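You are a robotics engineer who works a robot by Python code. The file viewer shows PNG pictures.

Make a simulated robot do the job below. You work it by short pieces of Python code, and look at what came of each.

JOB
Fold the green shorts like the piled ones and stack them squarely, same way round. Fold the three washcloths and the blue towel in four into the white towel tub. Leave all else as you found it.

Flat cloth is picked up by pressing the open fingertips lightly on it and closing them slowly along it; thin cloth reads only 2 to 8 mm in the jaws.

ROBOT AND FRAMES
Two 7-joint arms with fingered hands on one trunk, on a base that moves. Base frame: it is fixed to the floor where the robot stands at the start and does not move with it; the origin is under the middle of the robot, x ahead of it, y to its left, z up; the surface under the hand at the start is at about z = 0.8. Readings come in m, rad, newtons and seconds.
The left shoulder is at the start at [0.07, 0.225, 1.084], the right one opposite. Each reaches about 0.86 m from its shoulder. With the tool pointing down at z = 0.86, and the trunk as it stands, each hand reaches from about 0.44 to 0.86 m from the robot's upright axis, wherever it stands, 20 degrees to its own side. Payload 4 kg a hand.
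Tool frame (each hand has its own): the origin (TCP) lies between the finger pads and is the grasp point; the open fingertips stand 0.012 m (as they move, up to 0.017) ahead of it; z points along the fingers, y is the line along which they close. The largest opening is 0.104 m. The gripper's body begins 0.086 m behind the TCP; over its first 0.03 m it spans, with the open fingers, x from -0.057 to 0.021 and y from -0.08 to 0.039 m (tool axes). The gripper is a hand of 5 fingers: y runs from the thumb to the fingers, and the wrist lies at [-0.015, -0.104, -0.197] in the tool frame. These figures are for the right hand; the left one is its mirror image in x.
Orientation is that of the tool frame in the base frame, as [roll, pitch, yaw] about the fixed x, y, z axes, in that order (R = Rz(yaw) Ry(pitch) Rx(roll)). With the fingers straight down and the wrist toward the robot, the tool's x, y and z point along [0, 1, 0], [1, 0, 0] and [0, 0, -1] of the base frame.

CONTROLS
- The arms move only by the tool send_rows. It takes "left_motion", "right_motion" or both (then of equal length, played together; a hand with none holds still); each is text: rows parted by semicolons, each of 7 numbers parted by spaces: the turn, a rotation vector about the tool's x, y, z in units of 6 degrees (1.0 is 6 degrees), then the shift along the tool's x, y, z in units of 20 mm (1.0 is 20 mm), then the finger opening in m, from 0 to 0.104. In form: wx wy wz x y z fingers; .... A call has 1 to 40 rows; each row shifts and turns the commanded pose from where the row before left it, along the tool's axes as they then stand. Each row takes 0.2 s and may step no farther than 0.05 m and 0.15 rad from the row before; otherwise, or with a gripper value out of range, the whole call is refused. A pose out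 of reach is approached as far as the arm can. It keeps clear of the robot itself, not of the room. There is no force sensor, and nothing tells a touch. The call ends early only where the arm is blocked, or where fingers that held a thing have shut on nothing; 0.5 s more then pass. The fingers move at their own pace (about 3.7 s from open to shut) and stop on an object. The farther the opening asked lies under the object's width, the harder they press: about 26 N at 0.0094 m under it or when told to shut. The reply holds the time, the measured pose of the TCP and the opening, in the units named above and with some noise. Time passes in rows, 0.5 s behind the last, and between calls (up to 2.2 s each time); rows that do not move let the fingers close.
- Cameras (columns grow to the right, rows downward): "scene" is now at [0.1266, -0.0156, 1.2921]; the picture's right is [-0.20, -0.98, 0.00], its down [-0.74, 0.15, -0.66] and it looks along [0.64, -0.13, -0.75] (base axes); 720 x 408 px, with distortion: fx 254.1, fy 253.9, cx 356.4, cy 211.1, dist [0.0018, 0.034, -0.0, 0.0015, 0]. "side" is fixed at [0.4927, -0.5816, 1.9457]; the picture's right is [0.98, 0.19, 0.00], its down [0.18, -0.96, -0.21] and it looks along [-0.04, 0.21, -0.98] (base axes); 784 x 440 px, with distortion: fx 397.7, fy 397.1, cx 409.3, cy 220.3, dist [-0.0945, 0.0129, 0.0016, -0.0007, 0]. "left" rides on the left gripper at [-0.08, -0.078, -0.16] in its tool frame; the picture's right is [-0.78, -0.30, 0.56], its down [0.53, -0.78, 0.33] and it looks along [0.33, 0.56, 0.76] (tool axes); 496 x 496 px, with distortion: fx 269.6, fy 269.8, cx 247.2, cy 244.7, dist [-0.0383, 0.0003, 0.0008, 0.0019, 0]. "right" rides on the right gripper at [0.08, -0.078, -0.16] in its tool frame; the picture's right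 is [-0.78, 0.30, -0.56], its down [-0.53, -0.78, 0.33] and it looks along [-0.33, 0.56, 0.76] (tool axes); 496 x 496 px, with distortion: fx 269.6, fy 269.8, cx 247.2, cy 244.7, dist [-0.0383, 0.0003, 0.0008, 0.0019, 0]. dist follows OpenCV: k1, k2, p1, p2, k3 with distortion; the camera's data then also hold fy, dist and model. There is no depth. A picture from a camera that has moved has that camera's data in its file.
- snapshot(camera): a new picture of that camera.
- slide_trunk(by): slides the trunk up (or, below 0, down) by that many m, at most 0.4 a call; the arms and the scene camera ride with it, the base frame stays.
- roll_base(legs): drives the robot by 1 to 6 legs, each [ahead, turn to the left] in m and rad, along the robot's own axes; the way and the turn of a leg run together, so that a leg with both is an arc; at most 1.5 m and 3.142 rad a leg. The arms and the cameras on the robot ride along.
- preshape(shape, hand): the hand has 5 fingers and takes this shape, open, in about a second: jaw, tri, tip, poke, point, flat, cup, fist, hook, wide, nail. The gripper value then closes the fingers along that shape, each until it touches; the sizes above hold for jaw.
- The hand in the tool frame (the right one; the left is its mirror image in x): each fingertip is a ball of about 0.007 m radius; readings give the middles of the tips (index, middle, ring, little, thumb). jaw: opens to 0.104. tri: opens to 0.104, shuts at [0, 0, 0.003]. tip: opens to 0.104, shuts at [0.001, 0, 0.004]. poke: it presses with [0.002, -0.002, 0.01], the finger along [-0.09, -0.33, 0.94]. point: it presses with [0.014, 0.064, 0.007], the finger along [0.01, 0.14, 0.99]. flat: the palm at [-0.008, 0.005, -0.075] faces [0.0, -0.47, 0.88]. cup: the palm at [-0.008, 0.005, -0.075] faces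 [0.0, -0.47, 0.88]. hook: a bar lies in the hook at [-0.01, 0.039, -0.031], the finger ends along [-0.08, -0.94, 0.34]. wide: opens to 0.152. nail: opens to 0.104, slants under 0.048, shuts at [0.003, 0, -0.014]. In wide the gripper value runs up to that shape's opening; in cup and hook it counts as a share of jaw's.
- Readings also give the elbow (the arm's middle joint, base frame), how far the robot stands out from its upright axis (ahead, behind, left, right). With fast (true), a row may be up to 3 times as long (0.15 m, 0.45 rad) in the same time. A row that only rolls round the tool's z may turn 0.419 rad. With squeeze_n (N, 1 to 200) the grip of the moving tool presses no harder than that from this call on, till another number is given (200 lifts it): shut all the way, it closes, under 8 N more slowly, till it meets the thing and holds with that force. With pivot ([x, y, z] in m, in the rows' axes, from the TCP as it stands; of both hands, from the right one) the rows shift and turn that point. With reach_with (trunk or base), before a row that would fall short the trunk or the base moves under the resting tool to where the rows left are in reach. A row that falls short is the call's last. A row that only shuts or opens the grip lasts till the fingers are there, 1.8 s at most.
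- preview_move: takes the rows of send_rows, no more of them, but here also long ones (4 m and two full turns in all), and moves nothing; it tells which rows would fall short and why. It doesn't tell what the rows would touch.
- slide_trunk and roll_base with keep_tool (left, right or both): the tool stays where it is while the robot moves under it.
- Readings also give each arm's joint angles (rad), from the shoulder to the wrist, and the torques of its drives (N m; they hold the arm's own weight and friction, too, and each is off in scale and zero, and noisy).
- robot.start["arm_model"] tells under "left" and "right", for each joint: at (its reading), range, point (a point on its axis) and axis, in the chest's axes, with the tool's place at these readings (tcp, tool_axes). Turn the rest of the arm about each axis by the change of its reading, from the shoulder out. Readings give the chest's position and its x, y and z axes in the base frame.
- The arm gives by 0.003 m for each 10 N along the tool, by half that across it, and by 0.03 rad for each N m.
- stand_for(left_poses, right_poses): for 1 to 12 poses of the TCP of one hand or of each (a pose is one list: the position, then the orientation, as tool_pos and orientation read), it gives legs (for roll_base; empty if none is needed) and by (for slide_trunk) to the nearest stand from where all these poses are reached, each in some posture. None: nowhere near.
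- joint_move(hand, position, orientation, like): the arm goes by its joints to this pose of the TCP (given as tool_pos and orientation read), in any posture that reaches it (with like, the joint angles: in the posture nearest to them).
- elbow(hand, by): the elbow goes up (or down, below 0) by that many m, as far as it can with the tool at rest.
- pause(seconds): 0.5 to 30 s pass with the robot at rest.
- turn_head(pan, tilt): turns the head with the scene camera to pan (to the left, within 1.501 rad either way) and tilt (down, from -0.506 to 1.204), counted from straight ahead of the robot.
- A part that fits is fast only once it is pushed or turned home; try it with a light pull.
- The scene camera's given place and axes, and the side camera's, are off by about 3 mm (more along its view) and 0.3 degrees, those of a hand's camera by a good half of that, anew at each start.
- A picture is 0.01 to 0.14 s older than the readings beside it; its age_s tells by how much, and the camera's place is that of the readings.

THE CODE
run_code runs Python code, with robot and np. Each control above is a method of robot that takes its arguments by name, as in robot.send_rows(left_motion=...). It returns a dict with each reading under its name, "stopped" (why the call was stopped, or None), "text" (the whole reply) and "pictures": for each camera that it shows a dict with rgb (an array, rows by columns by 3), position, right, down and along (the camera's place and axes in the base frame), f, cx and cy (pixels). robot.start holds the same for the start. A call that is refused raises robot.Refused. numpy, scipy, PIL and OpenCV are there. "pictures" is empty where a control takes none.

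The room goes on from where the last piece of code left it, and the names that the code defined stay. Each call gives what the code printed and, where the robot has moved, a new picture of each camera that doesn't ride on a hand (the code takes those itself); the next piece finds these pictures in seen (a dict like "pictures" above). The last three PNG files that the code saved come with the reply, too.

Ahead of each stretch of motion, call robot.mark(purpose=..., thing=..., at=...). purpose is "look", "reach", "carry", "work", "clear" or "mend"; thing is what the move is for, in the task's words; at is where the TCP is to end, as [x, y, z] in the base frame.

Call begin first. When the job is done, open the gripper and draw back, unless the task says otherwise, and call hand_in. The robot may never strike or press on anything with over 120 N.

Request:
begin()

```text
The code runs in /workdir/runs/start0.
t: 0.0
left_tool_pos: [0.6067, 0.174, 0.9469]
left_orientation: [-3.142, 0.0, 1.569]
left_opening: 0.1036
left_shape: jaw
left_fingertips: [[-0.0063, 0.0578, 0.0037], [0.0103, 0.059, 0.0033], [0.0276, 0.0601, -0.0002], [0.0429, 0.0572, -0.0191], [-0.0006, -0.0593, 0.0018]]
left_joint angles: [1.162, 0.59, -0.806, 1.765, 0.773, -1.703, 0.777]
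left_joint torques: [15.94, 1.51, 6.72, 2.56, -0.94, 0.69, 0.09]
left_elbow: [0.335, 0.396, 0.984]
right_tool_pos: [0.5731, -0.2758, 1.0232]
right_orientation: [-3.142, 0.0, 1.571]
right_opening: 0.1036
right_shape: jaw
right_fingertips: [[0.0059, 0.0581, 0.0025], [-0.0121, 0.059, 0.0039], [-0.0279, 0.0591, -0.0003], [-0.0432, 0.0575, -0.0195], [-0.0008, -0.0588, 0.0017]]
right_joint angles: [1.391, 0.92, -0.887, 1.812, -2.026, 1.655, -2.435]
right_joint torques: [22.07, 2.56, 5.34, 0.37, -0.37, -0.39, -0.12]
right_elbow: [0.281, -0.478, 1.058]
trunk travel left (down, up): [-0.579, 0.361]
robot x, y, heading: [0.0002, -0.0005, 0.002]
stands out: [0.68, 0.27, 0.48, 0.56]
chest position: [0.0002, -0.0001, 1.0837]
chest axes: [[1.0, 0.0, -0.0002], [0.0, 1.0, 0.0], [0.0002, 0.0, 1.0]]
head pan, tilt: [-0.201, 0.855]
at 0 s; pictures: scene, side
```

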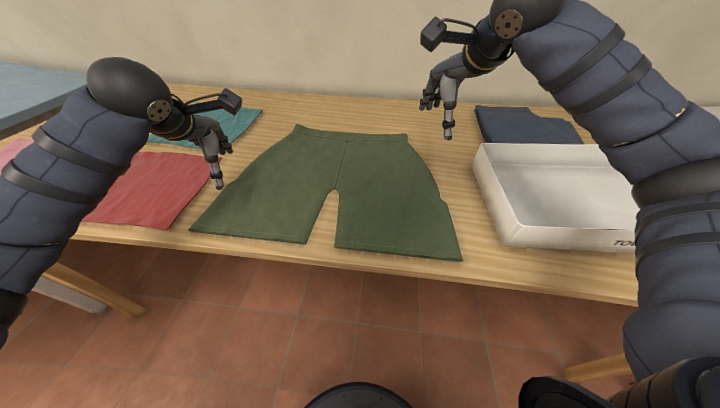

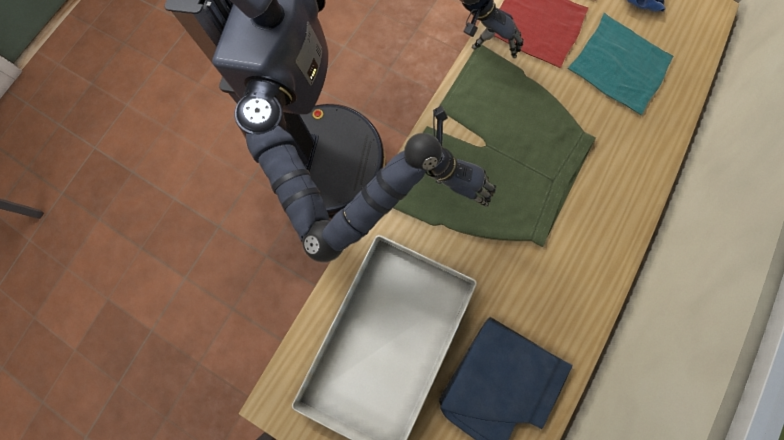

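```python
from PIL import Image
import cv2, json
print(robot.start.keys())
print({k:(v if k!='rgb' else v.shape) for k,v in robot.start['pictures']['scene'].items()})
print(robot.start['arm_model'])
P={}
for c in ['scene','side','left','right']:
    r=robot.snapshot(camera=c)
    P[c]=r['pictures'][c]
    print(c,{k:(v if k!='rgb' else v.shape) for k,v in P[c].items()})
def save(p,name,s=2):
    im=Image.fromarray(p['rgb']); im=im.resize((int(im.width*s),int(im.height*s)),Image.LANCZOS); im.save(name)
save(P['scene'],'scene.png');save(P['side'],'side.png')
Image.fromarray(np.hstack([P['left']['rgb'],P['right']['rgb']])).resize((1488,744),Image.LANCZOS).save('hands.png')
```

```text
dict_keys(['stopped', 'text', 't', 'left_tool_pos', 'left_orientation', 'left_opening', 'left_shape', 'left_fingertips', 'left_joint angles', 'left_joint torques', 'left_elbow', 'right_tool_pos', 'right_orientation', 'right_opening', 'right_shape', 'right_fingertips', 'right_joint angles', 'right_joint torques', 'right_elbow', 'trunk travel left (down, up)', 'robot x, y, heading', 'stands out', 'chest position', 'chest axes', 'head pan, tilt', 'pictures', 'arm_model'])
{'position': array([ 0.1266, -0.0156,  1.2921]), 'right': array([-0.1996, -0.9799,  0.    ]), 'down': array([-0.7397,  0.1507, -0.6559]), 'along': array([ 0.6427, -0.1309, -0.7549]), 'f': 254.1, 'cx': 356.4, 'cy': 211.1, 'fy': 253.9, 'dist': array([ 0.0018,  0.034 , -0.    ,  0.0015,  0.    ]), 'model': 'radial', 'age_s': 0.022, 'rgb': (408, 720, 3)}
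{'left': {'at': [1.16204, 0.58905, -0.80547, 1.76453, 0.77248, -1.70309, 0.7772], 'range': [[-1.15192, 2.96706], [-0.40143, 2.56563], [-2.56563, 2.56563], [0.03491, 2.51327], [-2.86234, 2.86234], [-2.00713, 2.00713], [-3.00197, 3.00197]], 'point': [[0.0698, 0.155, 0.0001], [0.0698, 0.225, 0.0001], [0.1453, 0.28, -0.0326], [0.3345, 0.3964, -0.0994], [0.3999, 0.336, -0.0513], [0.5019, 0.1894, 0.0607], [0.535, 0.1893, 0.0167]], 'axis': [[0.0, -1.0, 0.0], [0.3972, 0.0, 0.9177], [-0.763, -0.5556, 0.3303], [0.0668, -0.576, -0.8147], [-0.484, 0.6954, -0.5313], [-0.5611, -0.7125, -0.4214], [-0.6018, 0.0016, 0.7987]], 'slides': [False, False, False, False, False, False, False], 'tcp': [0.6063, 0.1741, -0.1366], 'tool_axes': [[0.0014, 1.0, -0.0009], [1.0, -0.0014, -0.0001], [-0.0001, -0.0009, -1.0]]}, 'right': {'at': [1.39173, 0.91944, -0.8875, 1.81218, -2.0258, 1.65405, -2.43508], 'range': [[-1.15192, 2.96706], [-0.40143, 2.56563], [-2.56563, 2.56563], [0.03491, 2.51327], [-2.86234, 2.86234], [-2.00713, 2.00713], [-3.00197, 3.00197]], 'point': [[0.0698, -0.155, 0.0001], [0.0698, -0.225, 0.0001], [0.1289, -0.3037, -0.0106], [0.2811, -0.478, -0.0253], [0.3512, -0.427, 0.0269], [0.4684, -0.2907, 0.137], [0.5015, -0.2907, 0.0931]], 'axis': [[0.0, -1.0, 0.0], [-0.178, 0.0, -0.984], [0.5966, -0.7952, -0.1079], [-0.3561, -0.3828, 0.8525], [0.5557, 0.6466, 0.5225], [-0.5184, 0.7609, -0.3903], [0.6015, -0.0001, -0.7989]], 'slides': [False, False, False, False, False, False, False], 'tcp': [0.5727, -0.2757, -0.0603], 'tool_axes': [[0.0004, 1.0, 0.0002], [1.0, -0.0004, -0.0004], [-0.0004, 0.0002, -1.0]]}}
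scene {'position': array([ 0.1266, -0.0156,  1.2921]), 'right': array([-0.1996, -0.9799,  0.    ]), 'down': array([-0.7397,  0.1507, -0.6559]), 'along': array([ 0.6427, -0.1309, -0.7549]), 'f': 254.1, 'cx': 356.4, 'cy': 211.1, 'fy': 253.9, 'dist': array([ 0.0018,  0.034 , -0.    ,  0.0015,  0.    ]), 'model': 'radial', 'age_s': 0.022, 'rgb': (408, 720, 3)}
side {'position': array([ 0.4927, -0.5816,  1.9457]), 'right': array([0.9824, 0.1867, 0.    ]), 'down': array([ 0.1825, -0.9603, -0.2111]), 'along': array([-0.0394,  0.2074, -0.9775]), 'f': 397.7, 'cx': 409.3, 'cy': 220.3, 'fy': 397.1, 'dist': array([-0.0945,  0.0129,  0.0016, -0.0007,  0.    ]), 'model': 'radial', 'age_s': 0.083, 'rgb': (440, 784, 3)}
left {'position': array([0.5293, 0.0959, 1.1073]), 'right': array([-0.2971, -0.7769, -0.5552]), 'down': array([-0.7757,  0.5354, -0.334 ]), 'along': array([ 0.5568,  0.3314, -0.7617]), 'f': 269.6, 'cx': 247.2, 'cy': 244.7, 'fy': 269.8, 'dist': array([-0.0383,  0.0003,  0.0008,  0.0019,  0.    ]), 'model': 'radial', 'age_s': 0.046, 'rgb': (496, 496, 3)}
right {'position': array([ 0.4951, -0.1957,  1.1835]), 'right': array([ 0.2953, -0.7757,  0.5578]), 'down': array([-0.7771, -0.5346, -0.3321]), 'along': array([ 0.5558, -0.3354, -0.7607]), 'f': 269.6, 'cx': 247.2, 'cy': 244.7, 'fy': 269.8, 'dist': array([-0.0383,  0.0003,  0.0008,  0.0019,  0.    ]), 'model': 'radial', 'age_s': 0.033, 'rgb': (496, 496, 3)}
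at 0 s; pictures: scene.png, side.png, hands.png
```

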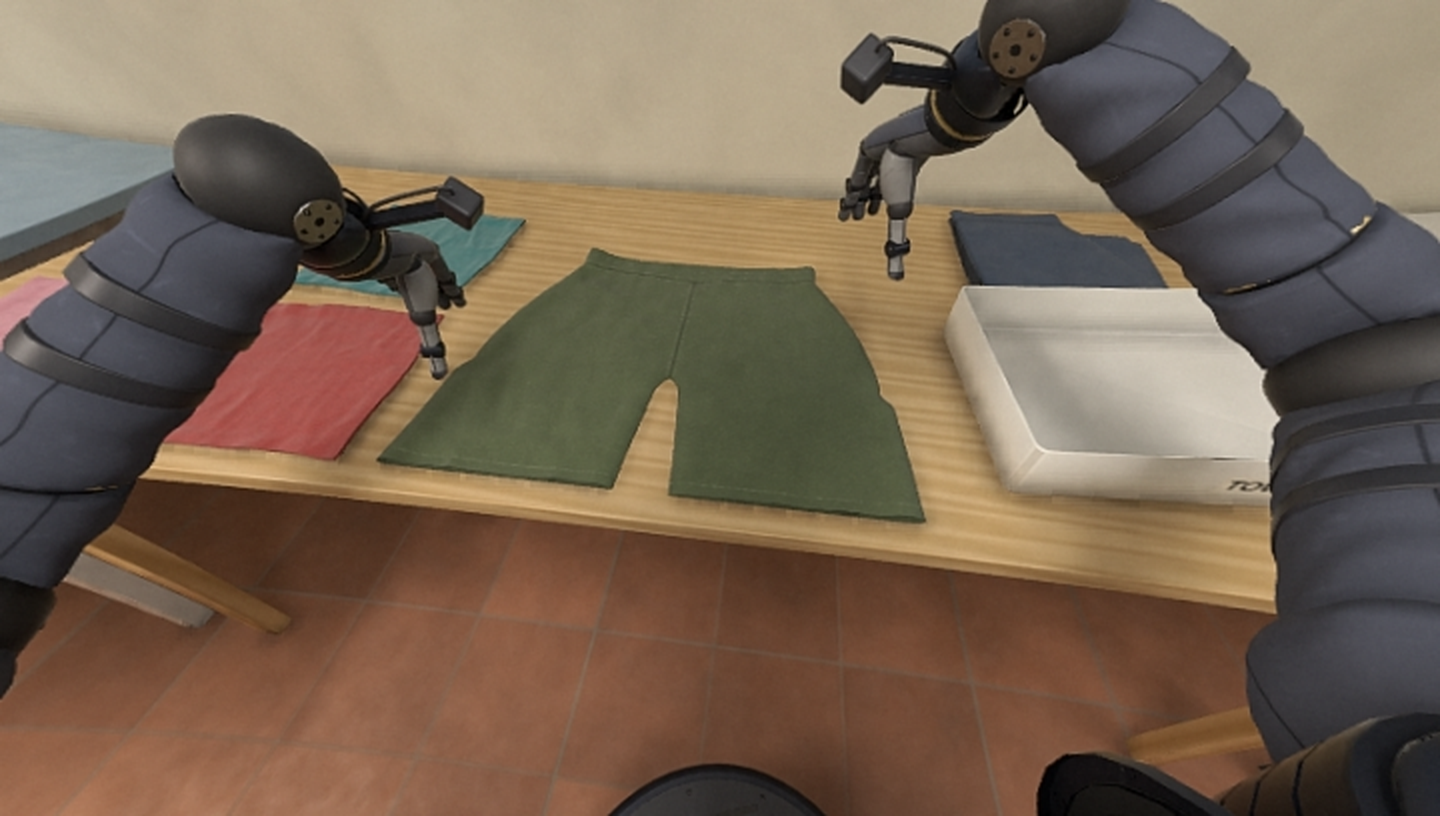

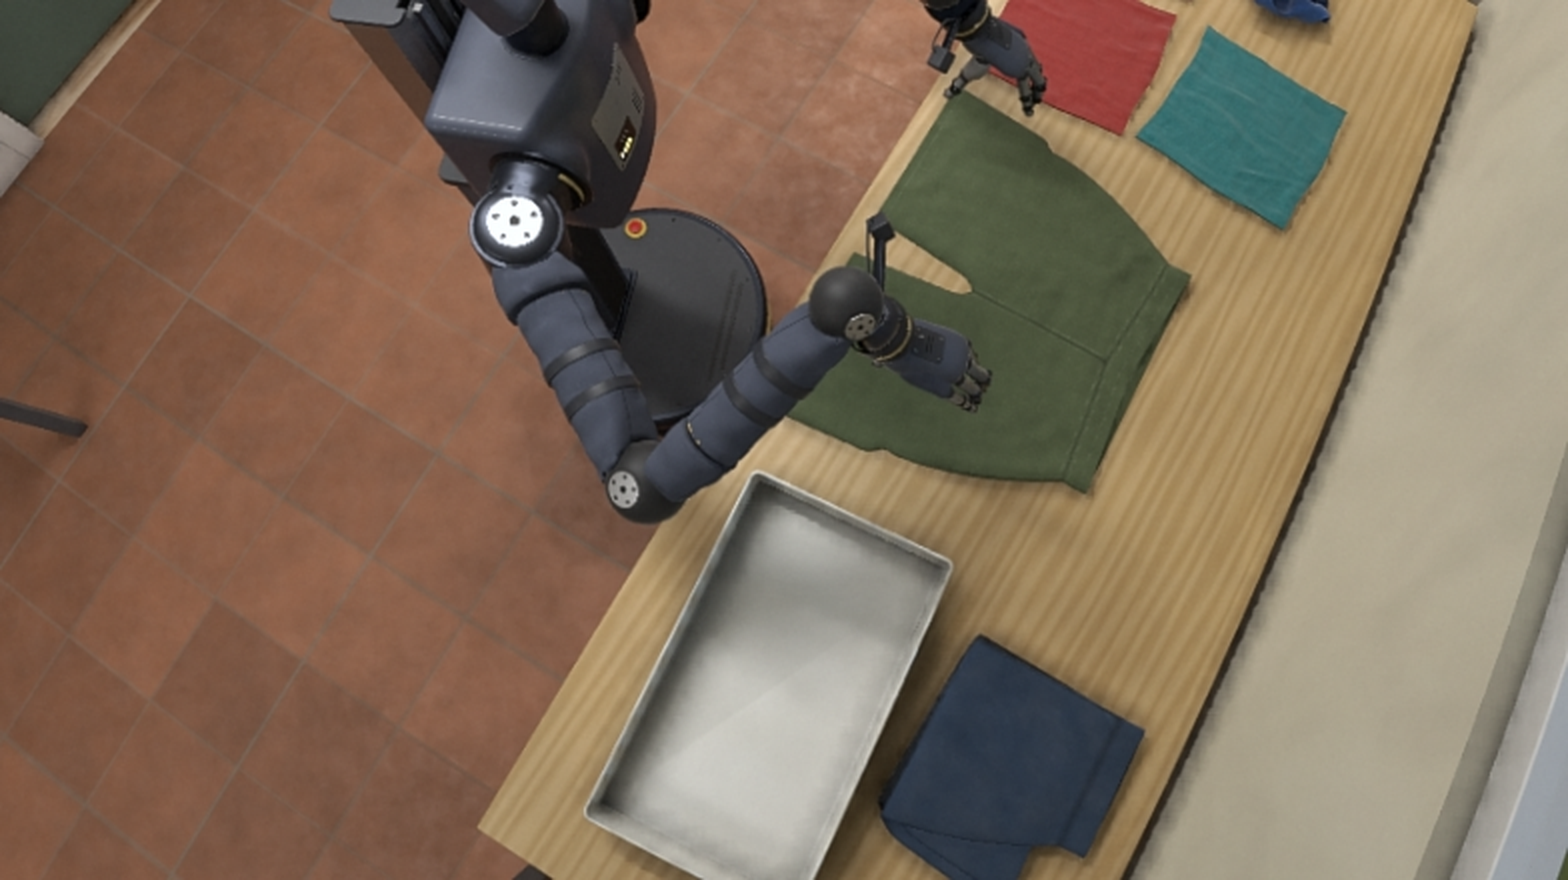

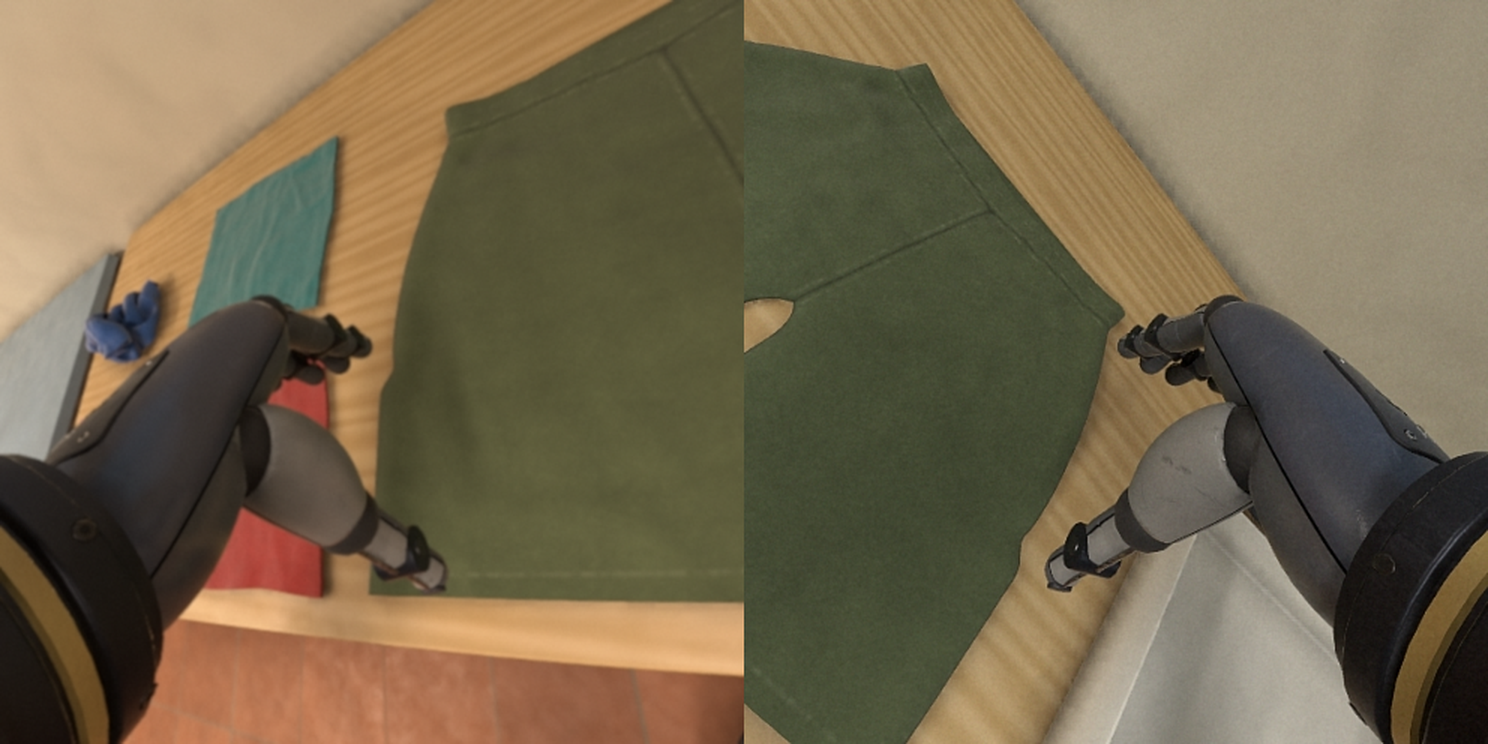

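```python
from scipy.spatial.transform import Rotation as Rot
def proj(p,X):
    X=np.asarray(X,float); d=X-p['position']
    x=d@p['right']; y=d@p['down']; z=d@p['along']
    z=np.where(z<1e-3,np.nan,z)
    x=x/z;y=y/z
    k1,k2,p1,p2,k3=p['dist']; r2=x*x+y*y
    r2=np.where(r2>3.5,np.nan,r2)
    f=1+k1*r2+k2*r2**2+k3*r2**3
    xd=x*f+2*p1*x*y+p2*(r2+2*x*x); yd=y*f+p1*(r2+2*y*y)+2*p2*x*y
    return np.stack([p['f']*xd+p['cx'],p['fy']*yd+p['cy']],-1)
def ray(p,u,v):
    K=np.array([[p['f'],0,p['cx']],[0,p['fy'],p['cy']],[0,0,1]])
    q=cv2.undistortPointsIter(np.array([[[u,v]]],float),K,np.array(p['dist']),None,None,(3,100,1e-9))[0,0]
    d=q[0]*p['right']+q[1]*p['down']+p['along']; return d/np.linalg.norm(d)
def hit(p,u,v,z):
    d=ray(p,u,v); return p['position']+d*(z-p['position'][2])/d[2]
def tri(obs):
    A=np.zeros((3,3));b=np.zeros(3)
    for p,u,v in obs:
        d=ray(p,u,v);M=np.eye(3)-np.outer(d,d);A+=M;b+=M@p['position']
    X=np.linalg.solve(A,b)
    return X,[np.round(proj(p,X)-[u,v],1) for p,u,v in obs]
S=P['scene'];D=P['side']
h=lambda a:(a+.5)/2-.5
pairs=[((592,248),(1191,273)),((814,267),(1087,492)),((669,379),(973,291)),((379,459),(962,91)),((525,220),(1284,229)),((950,212),(981,635)),((965,287),(953,563)),((1040,452),(756,472))]
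for a,b in pairs:
    print(tri([(S,h(a[0]),h(a[1])),(D,h(b[0]),h(b[1]))]))
```

```text
(array([0.9672244 , 0.02995745, 0.8209518 ]), [array([0., 0.]), array([ 0., -0.])])
(array([ 0.84658671, -0.33991343,  0.80946989]), [array([0.6, 0.4]), array([ 0.7, -0.6])])
(array([ 0.63712505, -0.05783642,  0.79835944]), [array([0.4, 0.2]), array([ 0.3, -0.3])])
(array([0.57014836, 0.3029828 , 0.79639423]), [array([1.6, 0.5]), array([ 0.3, -1. ])])
(array([1.12662433, 0.15335102, 0.8030331 ]), [array([0.3, 0.2]), array([ 0.2, -0.3])])
(array([ 0.73220211, -0.53469509,  0.92380725]), [array([17. ,  6.2]), array([ 15.2, -12.5])])
(array([ 0.65746135, -0.48463299,  0.87560309]), [array([0.3, 0.1]), array([ 0.3, -0.2])])
(array([ 0.3747407 , -0.41143767,  0.87325097]), [array([1.2, 0.7]), array([ 0.8, -0.3])])
at 0 s; pictures: none, as the robot has not moved
```

```python
e=[hit(D,h(480),h(828),0.8),hit(D,h(930),h(100),0.8),hit(S,h(150),h(472),0.8),hit(S,h(1275),h(598),0.8),hit(D,h(1125),h(875),.8),hit(D,h(1476),h(8),.8)]
print(np.round(e,3))
d=e[1]-e[0];print(np.degrees(np.arctan2(d[1],d[0])))
d=e[5]-e[4];print(np.degrees(np.arctan2(d[1],d[0])))
d=e[2]-e[3];print(np.degrees(np.arctan2(d[1],d[0])))
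```

```text
[[ 0.089 -0.963  0.8  ]
 [ 0.519  0.267  0.8  ]
 [ 0.601  0.543  0.8  ]
 [ 0.224 -0.577  0.8  ]
 [ 0.972 -0.857  0.8  ]
 [ 1.506  0.716  0.8  ]]
70.71934323662585
71.25713038360823
71.40334656749236
at 0 s; pictures: none, as the robot has not moved
```

```python
TH=np.radians(71.1-90)
EA=np.array([np.cos(TH),np.sin(TH),0]);EB=np.array([-np.sin(TH),np.cos(TH),0]);EZ=np.array([0,0,1.])
RT=np.stack([EA,EB,EZ],1)
def W(a,b,z): return a*EA+b*EB+z*EZ
def T(X): return np.asarray(X)@RT
def ortho(p,a0,a1,b0,b1,z=0.8,res=0.001,grid=0.05,name=None,gain=1.0,marks=()):
    A=np.arange(a1,a0,-res);B=np.arange(b1,b0,-res)
    AA,BB=np.meshgrid(A,B,indexing='ij')
    X=AA[...,None]*EA+BB[...,None]*EB+z*EZ
    uv=np.nan_to_num(proj(p,X),nan=-1000).astype(np.float32)
    im=cv2.remap(p['rgb'],uv[...,0],uv[...,1],cv2.INTER_CUBIC)
    if gain!=1: im=np.clip(im.astype(float)*gain,0,255).astype(np.uint8)
    if grid:
        ov=im.copy()
        for a in np.arange(np.ceil(a0/grid)*grid,a1,grid):
            r=int(round((a1-a)/res));cv2.line(ov,(0,r),(im.shape[1],r),(255,255,255),1)
        for b in np.arange(np.ceil(b0/grid)*grid,b1,grid):
            c=int(round((b1-b)/res));cv2.line(ov,(c,0),(c,im.shape[0]),(255,255,255),1)
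        im=cv2.addWeighted(ov,0.22,im,0.78,0)
        for a in np.arange(np.ceil(a0/grid)*grid,a1,grid):
            r=int(round((a1-a)/res));cv2.putText(im,'%.2f'%a,(2,r-2),0,0.42,(255,255,0),1,cv2.LINE_AA)
        for b in np.arange(np.ceil(b0/grid)*grid,b1,grid):
            c=int(round((b1-b)/res));cv2.putText(im,'%.2f'%b,(c+1,12),0,0.38,(255,255,0),1,cv2.LINE_AA)
    for m in marks:
        cv2.circle(im,(int(round((b1-m[1])/res)),int(round((a1-m[0])/res))),4,(255,0,255),1,cv2.LINE_AA)
    if name: Image.fromarray(im).save(name)
    return im
ortho(D,0.3,1.3,-1.05,1.3,res=0.0015,grid=0.1,name='o_side.png');
ortho(S,0.3,1.3,-1.05,1.3,res=0.0015,grid=0.1,name='o_scene.png');
ortho(D,0.8,1.25,-0.8,-0.3,z=0.82,res=0.0005,grid=0.05,name='o_pile.png',gain=1.8);
```

```text
at 0 s; pictures: o_side.png, o_scene.png, o_pile.png
```

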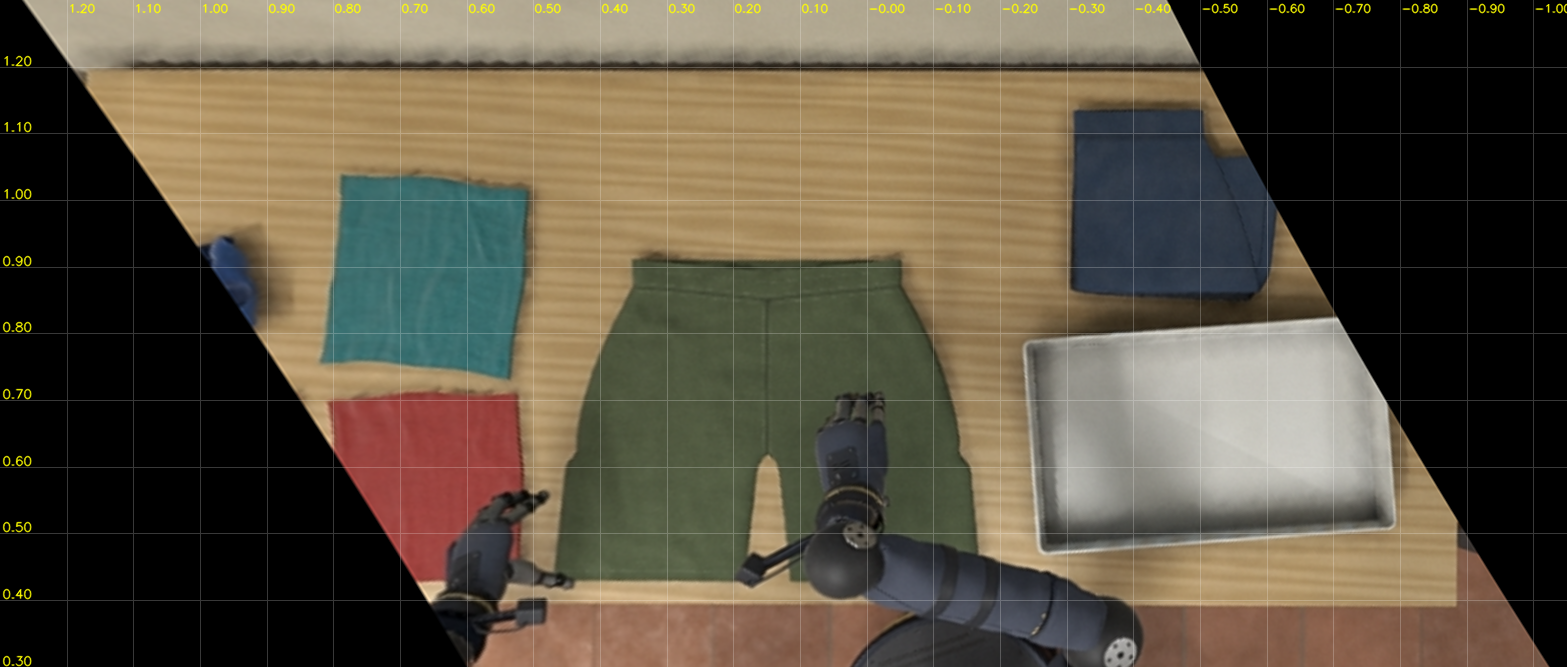

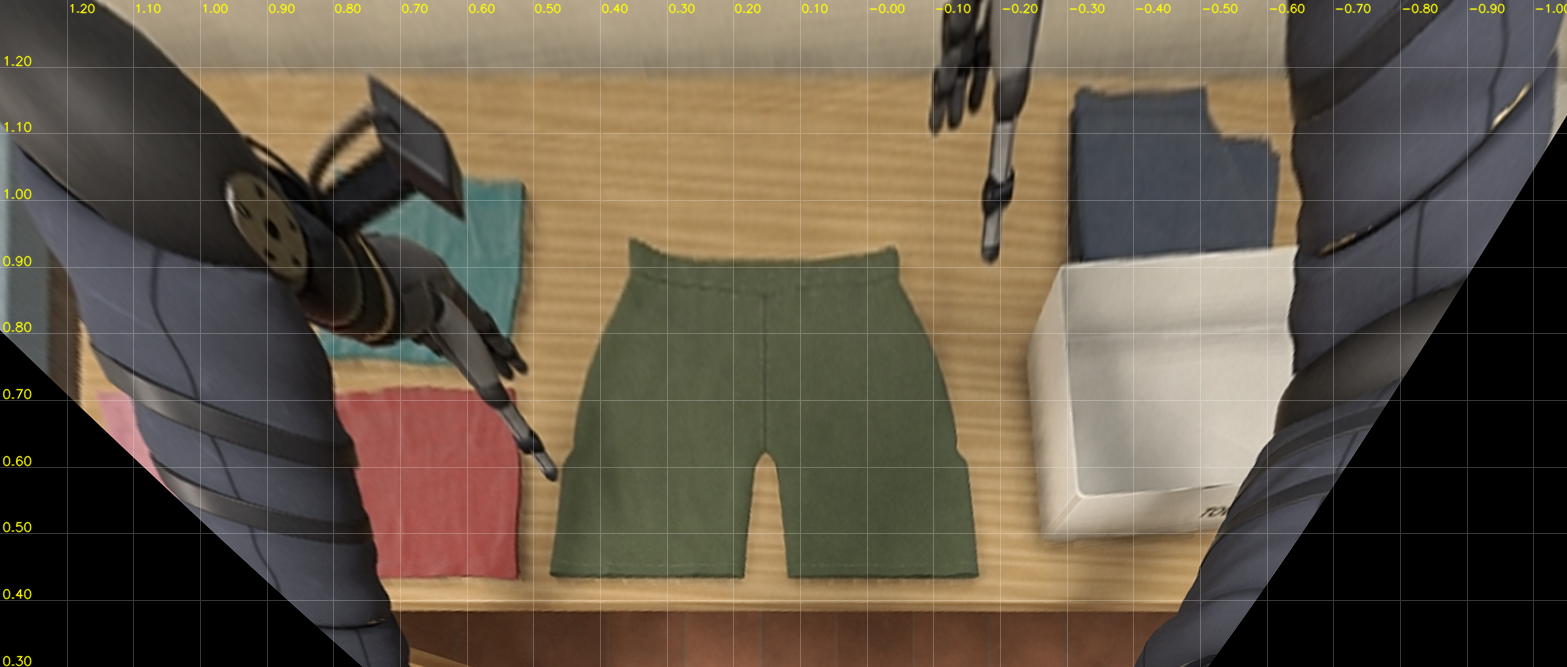

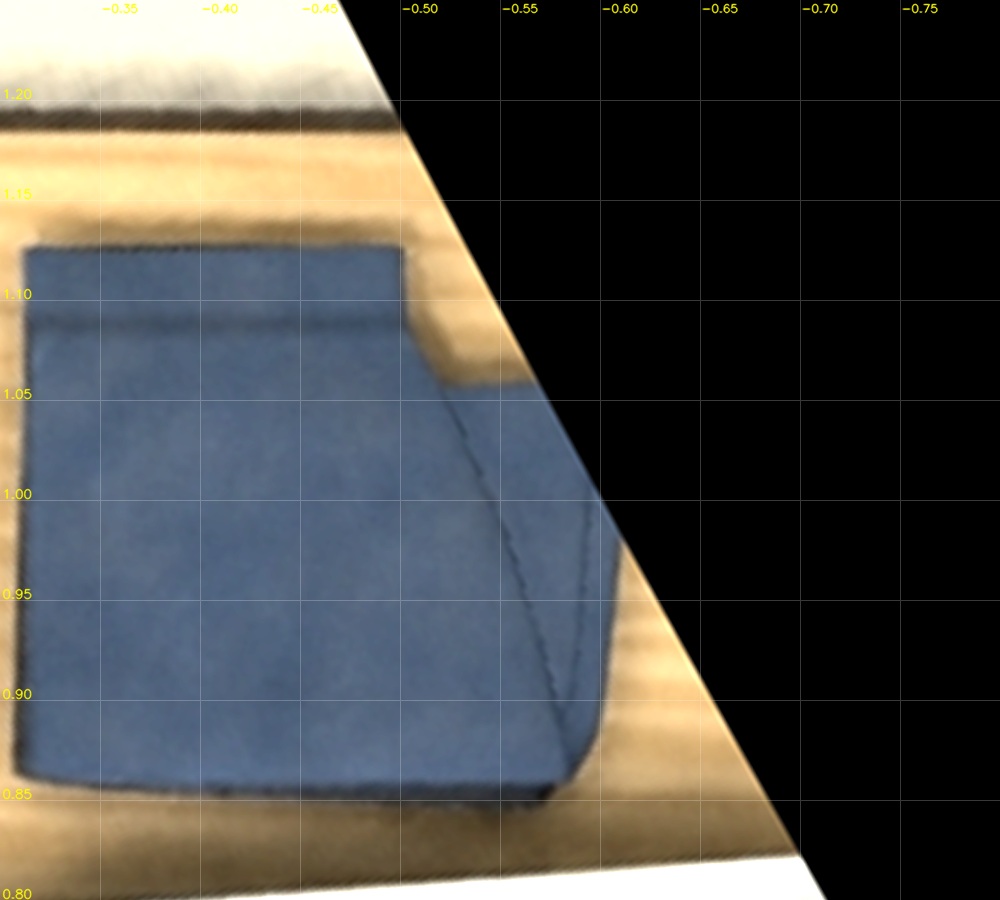

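```python
robot.mark(purpose="look",thing="blue towel and washcloths",at=[0.607,0.174,0.947])
r=robot.turn_head(pan=0.65,tilt=0.55)
print(r['text'])
S1=robot.snapshot(camera='scene')['pictures']['scene']
save(S1,'scene.png')
Image.fromarray(P['left']['rgb'][130:330,0:200]).resize((1000,1000),Image.LANCZOS).save('l.png')
```

```text
t: 1.6
left_tool_pos: [0.6067, 0.174, 0.9468]
left_orientation: [-3.142, 0.0, 1.569]
left_opening: 0.1036
left_shape: jaw
left_fingertips: [[-0.0063, 0.0578, 0.0037], [0.0103, 0.059, 0.0033], [0.0276, 0.0601, -0.0002], [0.0429, 0.0572, -0.0191], [-0.0006, -0.0593, 0.0018]]
left_joint angles: [1.162, 0.59, -0.806, 1.765, 0.773, -1.703, 0.777]
left_joint torques: [16.38, 1.59, 6.63, 2.65, -0.94, 0.62, -0.01]
left_elbow: [0.335, 0.396, 0.984]
right_tool_pos: [0.5731, -0.2758, 1.0232]
right_orientation: [-3.142, 0.0, 1.571]
right_opening: 0.1036
right_shape: jaw
right_fingertips: [[0.0059, 0.0581, 0.0025], [-0.0121, 0.059, 0.0039], [-0.0279, 0.0591, -0.0003], [-0.0432, 0.0575, -0.0195], [-0.0008, -0.0588, 0.0017]]
right_joint angles: [1.391, 0.92, -0.887, 1.812, -2.026, 1.655, -2.435]
right_joint torques: [21.97, 2.95, 4.83, -0.04, -0.3, -0.28, -0.03]
right_elbow: [0.281, -0.478, 1.058]
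trunk travel left (down, up): [-0.579, 0.361]
robot x, y, heading: [0.0002, -0.0005, 0.002]
stands out: [0.68, 0.27, 0.48, 0.56]
chest position: [0.0002, -0.0001, 1.0837]
chest axes: [[1.0, 0.0, -0.0002], [0.0, 1.0, 0.0], [0.0002, 0.0, 1.0]]
head pan, tilt: [0.649, 0.55]
at 2 s; pictures: scene, side, scene.png, l.png
```

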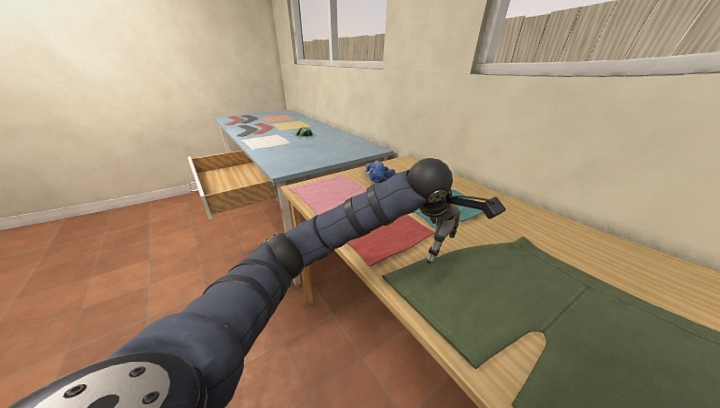

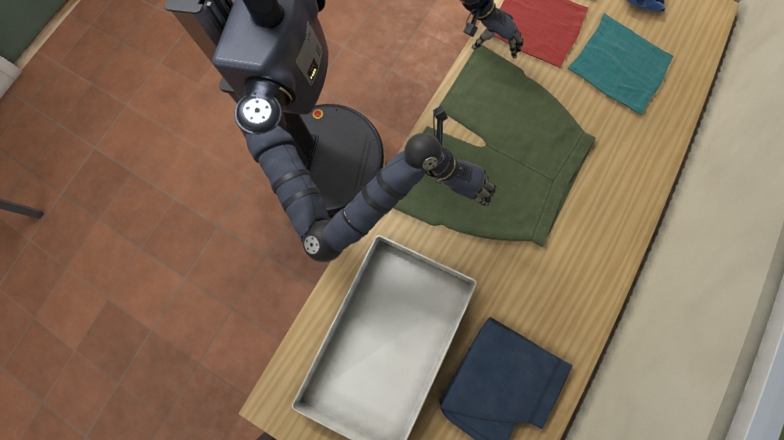

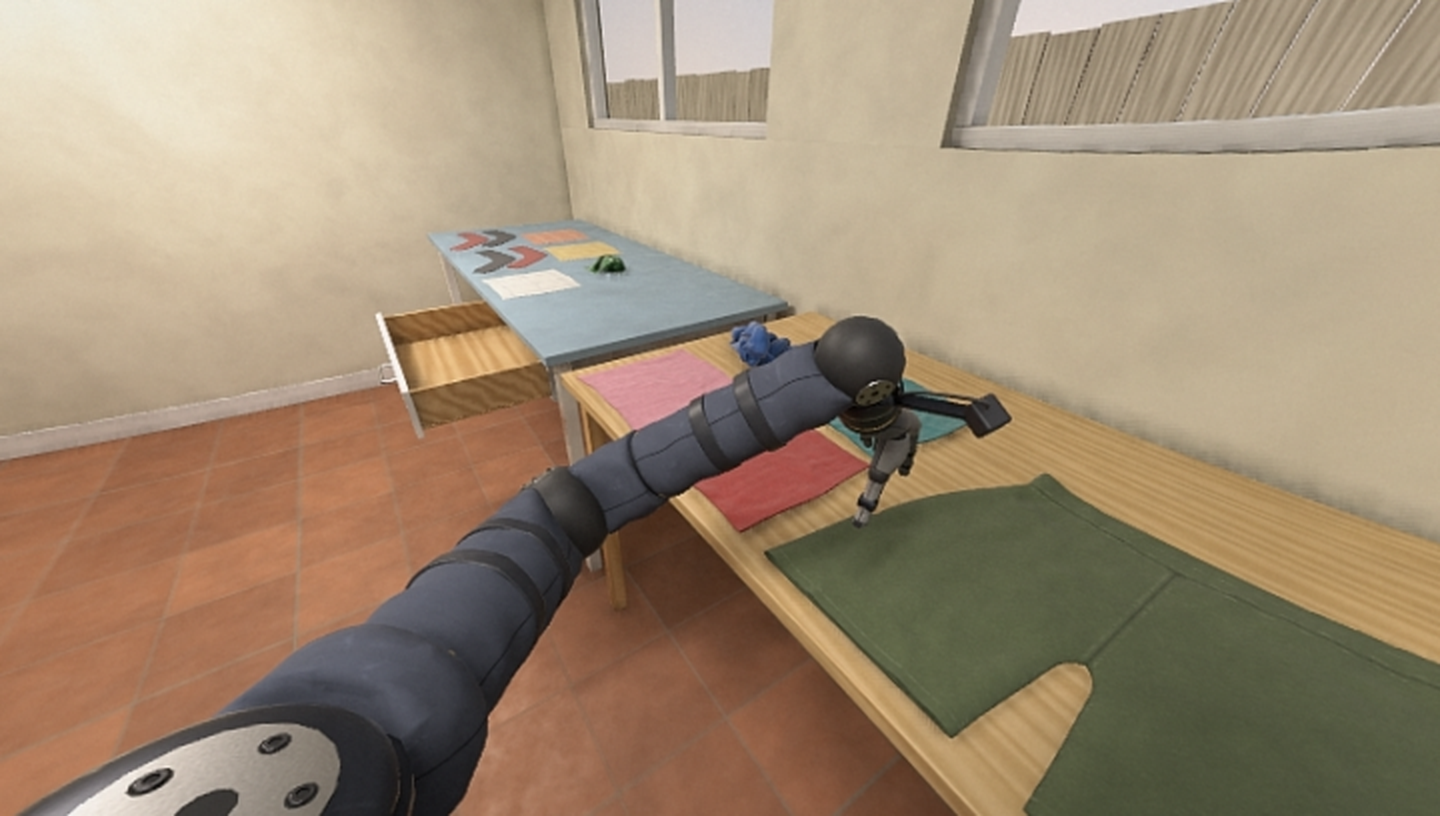

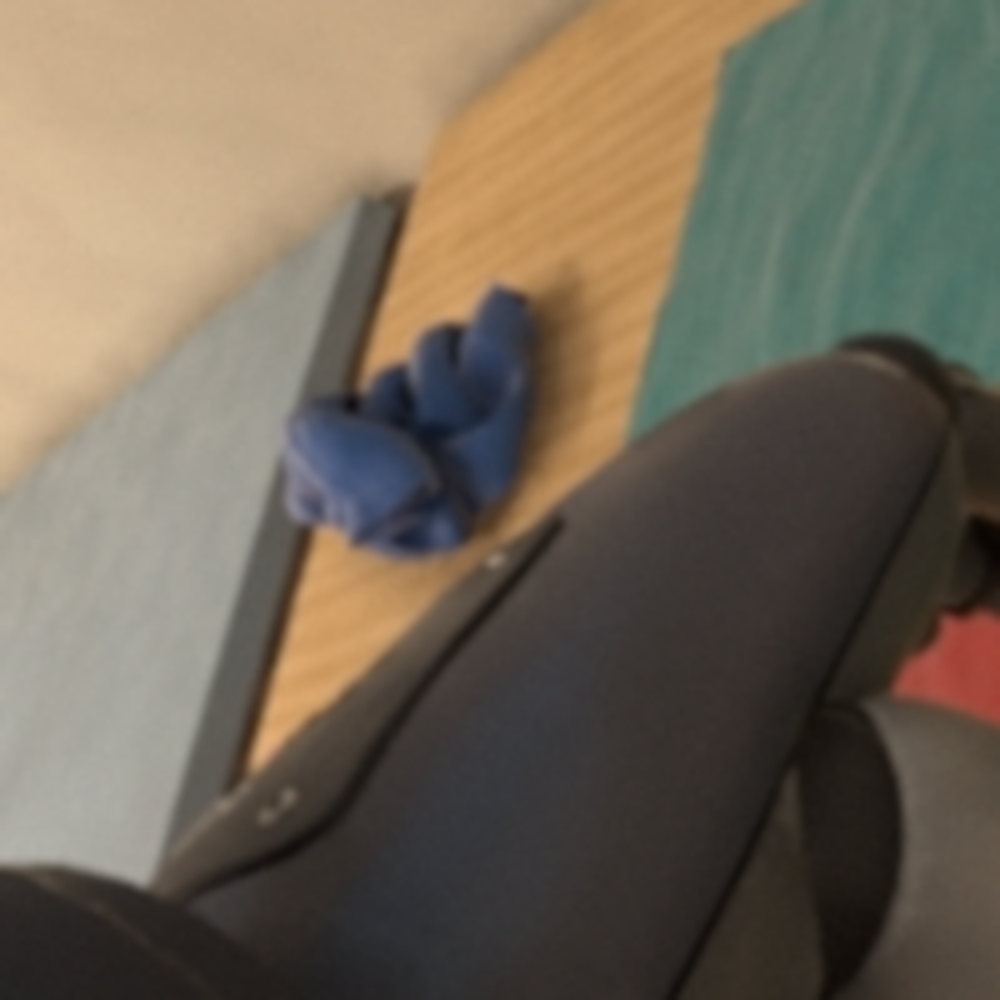

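```python
import time
AM=robot.start['arm_model']
def fk(hand,q):
    m=AM[hand];R=np.eye(3);t=np.zeros(3);pts=[];axs=[]
    for i in range(7):
        p=np.array(m['point'][i]);ax=np.array(m['axis'][i]);ax=ax/np.linalg.norm(ax)
        pts.append(R@p+t);axs.append(R@ax)
        Ri=Rot.from_rotvec(ax*(q[i]-m['at'][i])).as_matrix()
        t=R@(p-Ri@p)+t;R=R@Ri
    return R@np.array(m['tcp'])+t,R@np.array(m['tool_axes']).T,np.array(pts),np.array(axs)
for hd in('left','right'):
    p,R,pts,ax=fk(hd,AM[hd]['at']);print(p,np.linalg.norm(pts[3]-pts[1]),np.linalg.norm(pts[5]-pts[3]),np.linalg.norm(p-pts[5]))
ortho(D,0.38,0.98,-0.22,0.52,z=0.803,res=0.0007,name='o1.png',gain=1.4);
ortho(S,0.38,0.98,-0.22,0.52,z=0.803,res=0.0007,name='o2.png',gain=1.4);
a=ortho(P['left'],0.38,0.98,0.1,0.6,z=0.803,res=0.0007,gain=1.4);b=ortho(P['right'],0.38,0.98,-0.22,0.28,z=0.803,res=0.0007,gain=1.4)
Image.fromarray(np.hstack([a,b])).save('o3.png')
print(robot.preview_move(left_motion='0 0 0 0 5 0 0.05; 0 0 0 0 15 0 0.05',right_motion='0 0 0 0 5 0 0.05; 0 0 0 0 1 0 0.05'))
```

```text
[ 0.6063  0.1741 -0.1366] 0.3306724965883919 0.3106505593106183 0.22374257529580727
[ 0.5727 -0.2757 -0.0603] 0.3306083029810353 0.3106507202631276 0.22367561333323757
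{'stopped': None, 'text': 'left hand would fall short: row 2 (row 2: the arm is stretched; short by 0.195 m and 0.0 rad; no clear posture reaches the last pose from here; it does with the base 0.3 m ahead and 0.0 to the left; with reach_with the robot looks for a place from which the rows are in reach)\nleft fingertips at the last pose, as now bent (base frame): [[1.065, 0.167, 0.944], [1.066, 0.184, 0.943], [1.067, 0.201, 0.947], [1.064, 0.216, 0.966], [0.948, 0.174, 0.945]]\nright fingertips at the last pose, as now bent (base frame): [[0.751, -0.27, 1.02], [0.752, -0.287, 1.019], [0.752, -0.304, 1.023], [0.75, -0.319, 1.042], [0.634, -0.276, 1.021]]', 'left hand would fall short': 'row 2 (row 2: the arm is stretched; short by 0.195 m and 0.0 rad; no clear posture reaches the last pose from here; it does with the base 0.3 m ahead and 0.0 to the left; with reach_with the robot looks for a place from which the rows are in reach)', 'left fingertips at the last pose, as now bent (base frame)': [[1.065, 0.167, 0.944], [1.066, 0.184, 0.943], [1.067, 0.201, 0.947], [1.064, 0.216, 0.966], [0.948, 0.174, 0.945]], 'right fingertips at the last pose, as now bent (base frame)': [[0.751, -0.27, 1.02], [0.752, -0.287, 1.019], [0.752, -0.304, 1.023], [0.75, -0.319, 1.042], [0.634, -0.276, 1.021]], 'pictures': {}}
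at 2 s; pictures: scene, side, o1.png, o2.png, o3.png
```

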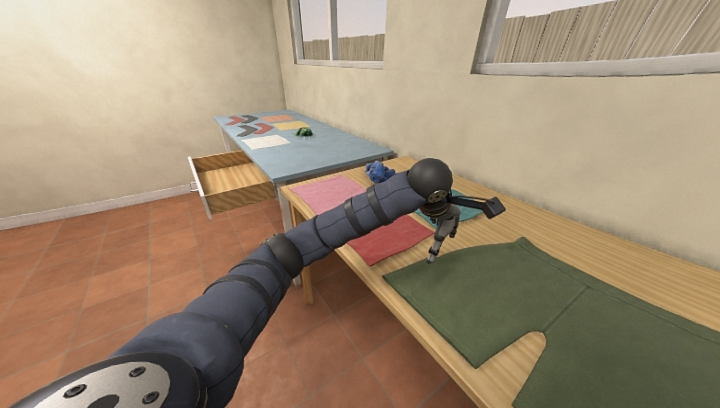

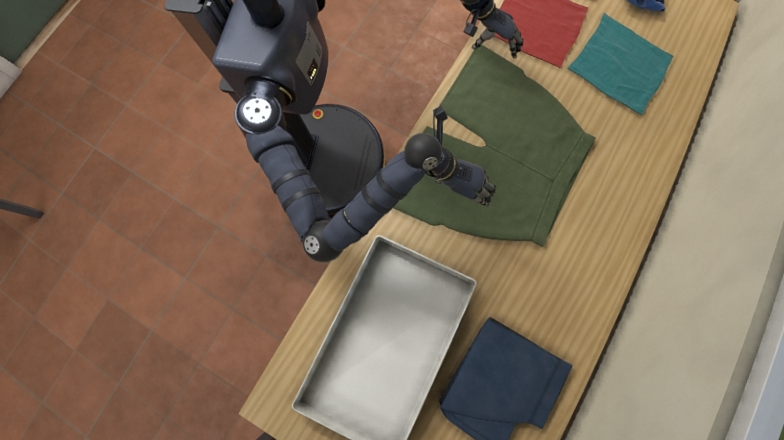

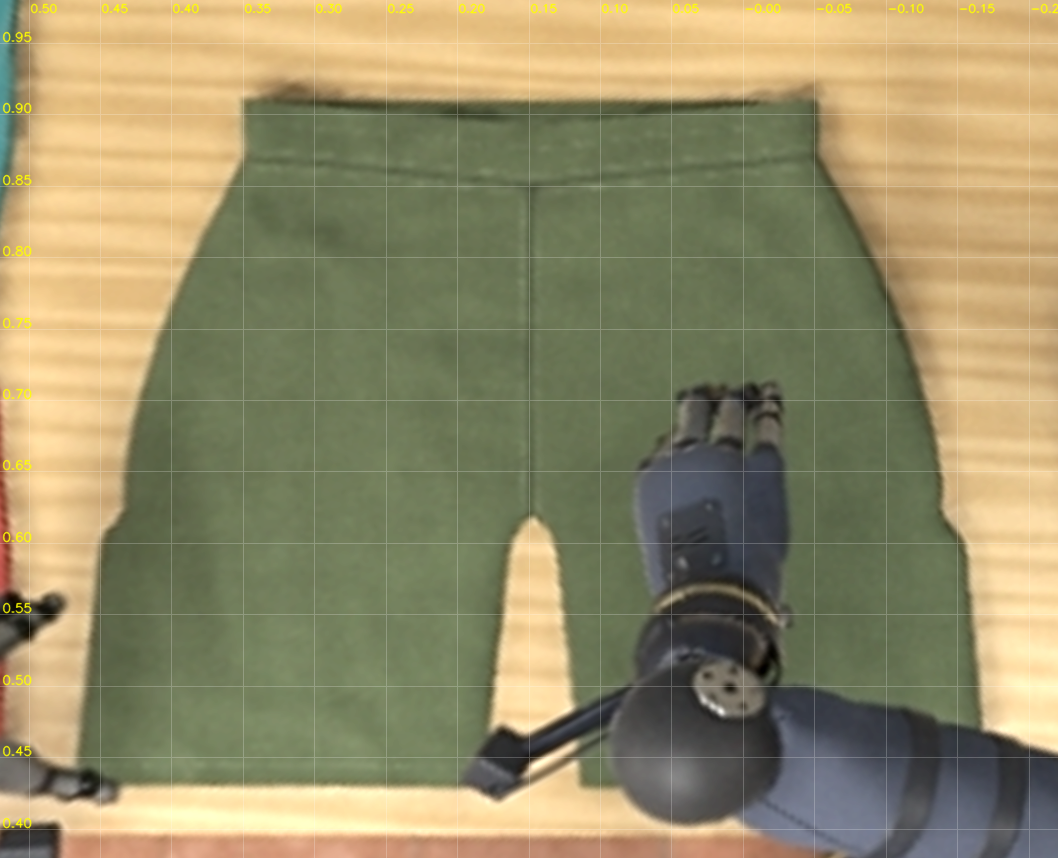

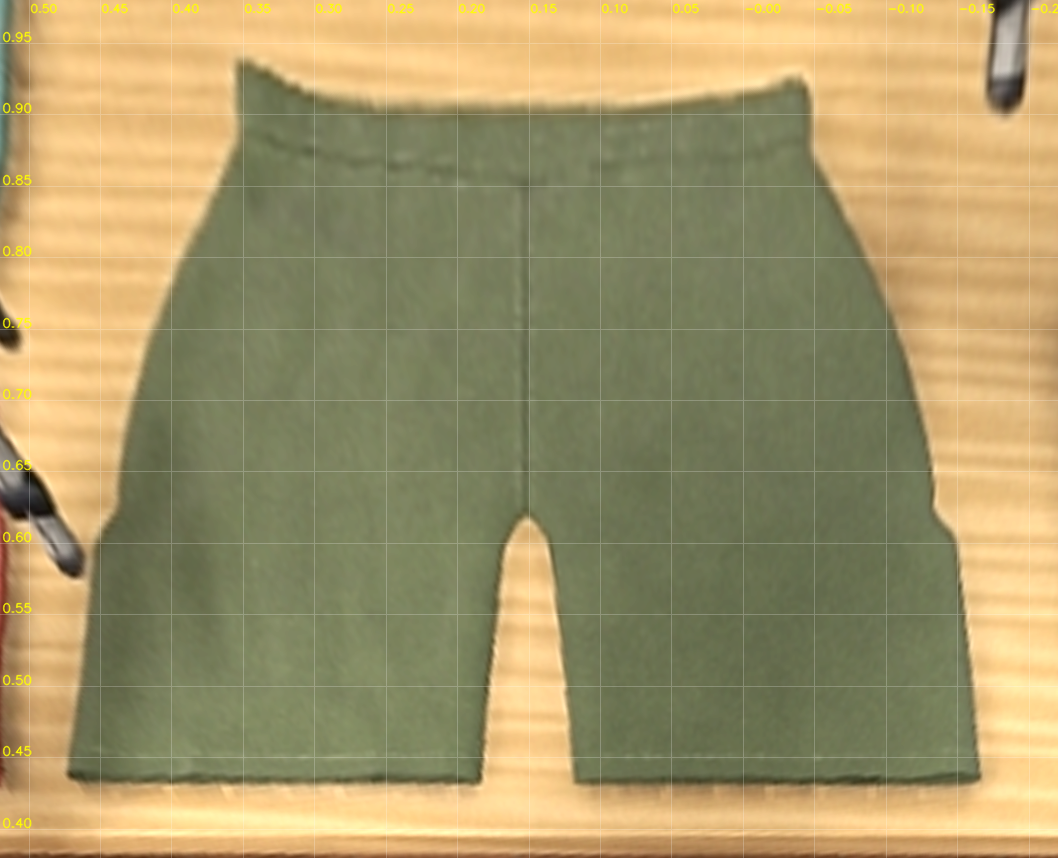

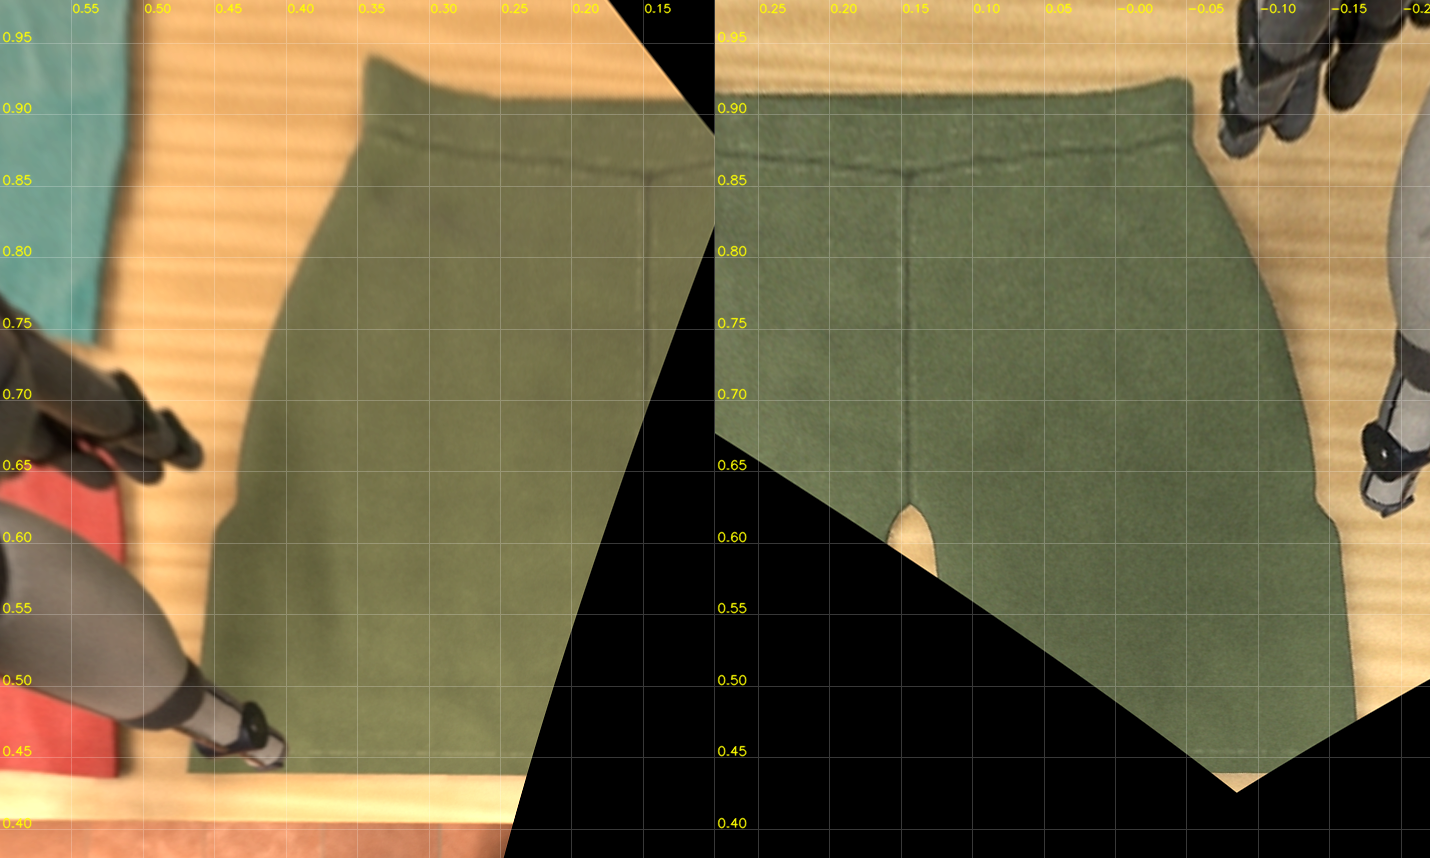

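```python
for hd in('left','right'):
    p,R,pts,ax=fk(hd,np.zeros(7));print(hd,np.round(p,4));print(np.round(R,3));print(np.round(pts,4));print(np.round(ax,3))
Image.fromarray(D['rgb'][0:230,150:410]).resize((1040,920),Image.LANCZOS).save('body.png')
```

```text
left [ 0.0348  0.2101 -0.8604]
[[ 0.     0.799 -0.602]
 [ 1.     0.     0.   ]
 [ 0.    -0.602 -0.799]]
[[ 6.980e-02  1.550e-01  1.000e-04]
 [ 6.980e-02  2.250e-01  1.000e-04]
 [ 6.980e-02  2.250e-01 -9.890e-02]
 [ 8.990e-02  2.250e-01 -3.300e-01]
 [ 7.000e-02  2.251e-01 -4.292e-01]
 [ 7.000e-02  2.251e-01 -6.400e-01]
 [ 7.000e-02  2.250e-01 -6.950e-01]]
[[ 0. -1.  0.]
 [ 1.  0.  0.]
 [-0. -0.  1.]
 [ 0. -1. -0.]
 [-0. -0.  1.]
 [-0. -1. -0.]
 [-0. -0.  1.]]
right [ 0.0346 -0.2099 -0.8603]
[[ 0.     0.799 -0.602]
 [ 1.    -0.     0.   ]
 [ 0.    -0.602 -0.799]]
[[ 6.980e-02 -1.550e-01  1.000e-04]
 [ 6.980e-02 -2.250e-01  1.000e-04]
 [ 6.980e-02 -2.249e-01 -9.890e-02]
 [ 8.980e-02 -2.249e-01 -3.299e-01]
 [ 6.990e-02 -2.250e-01 -4.291e-01]
 [ 7.000e-02 -2.249e-01 -6.399e-01]
 [ 7.000e-02 -2.249e-01 -6.949e-01]]
[[ 0. -1.  0.]
 [-1.  0. -0.]
 [ 0.  0. -1.]
 [-0. -1. -0.]
 [ 0. -0. -1.]
 [-0. -1.  0.]
 [ 0.  0. -1.]]
at 2 s; pictures: body.png
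```

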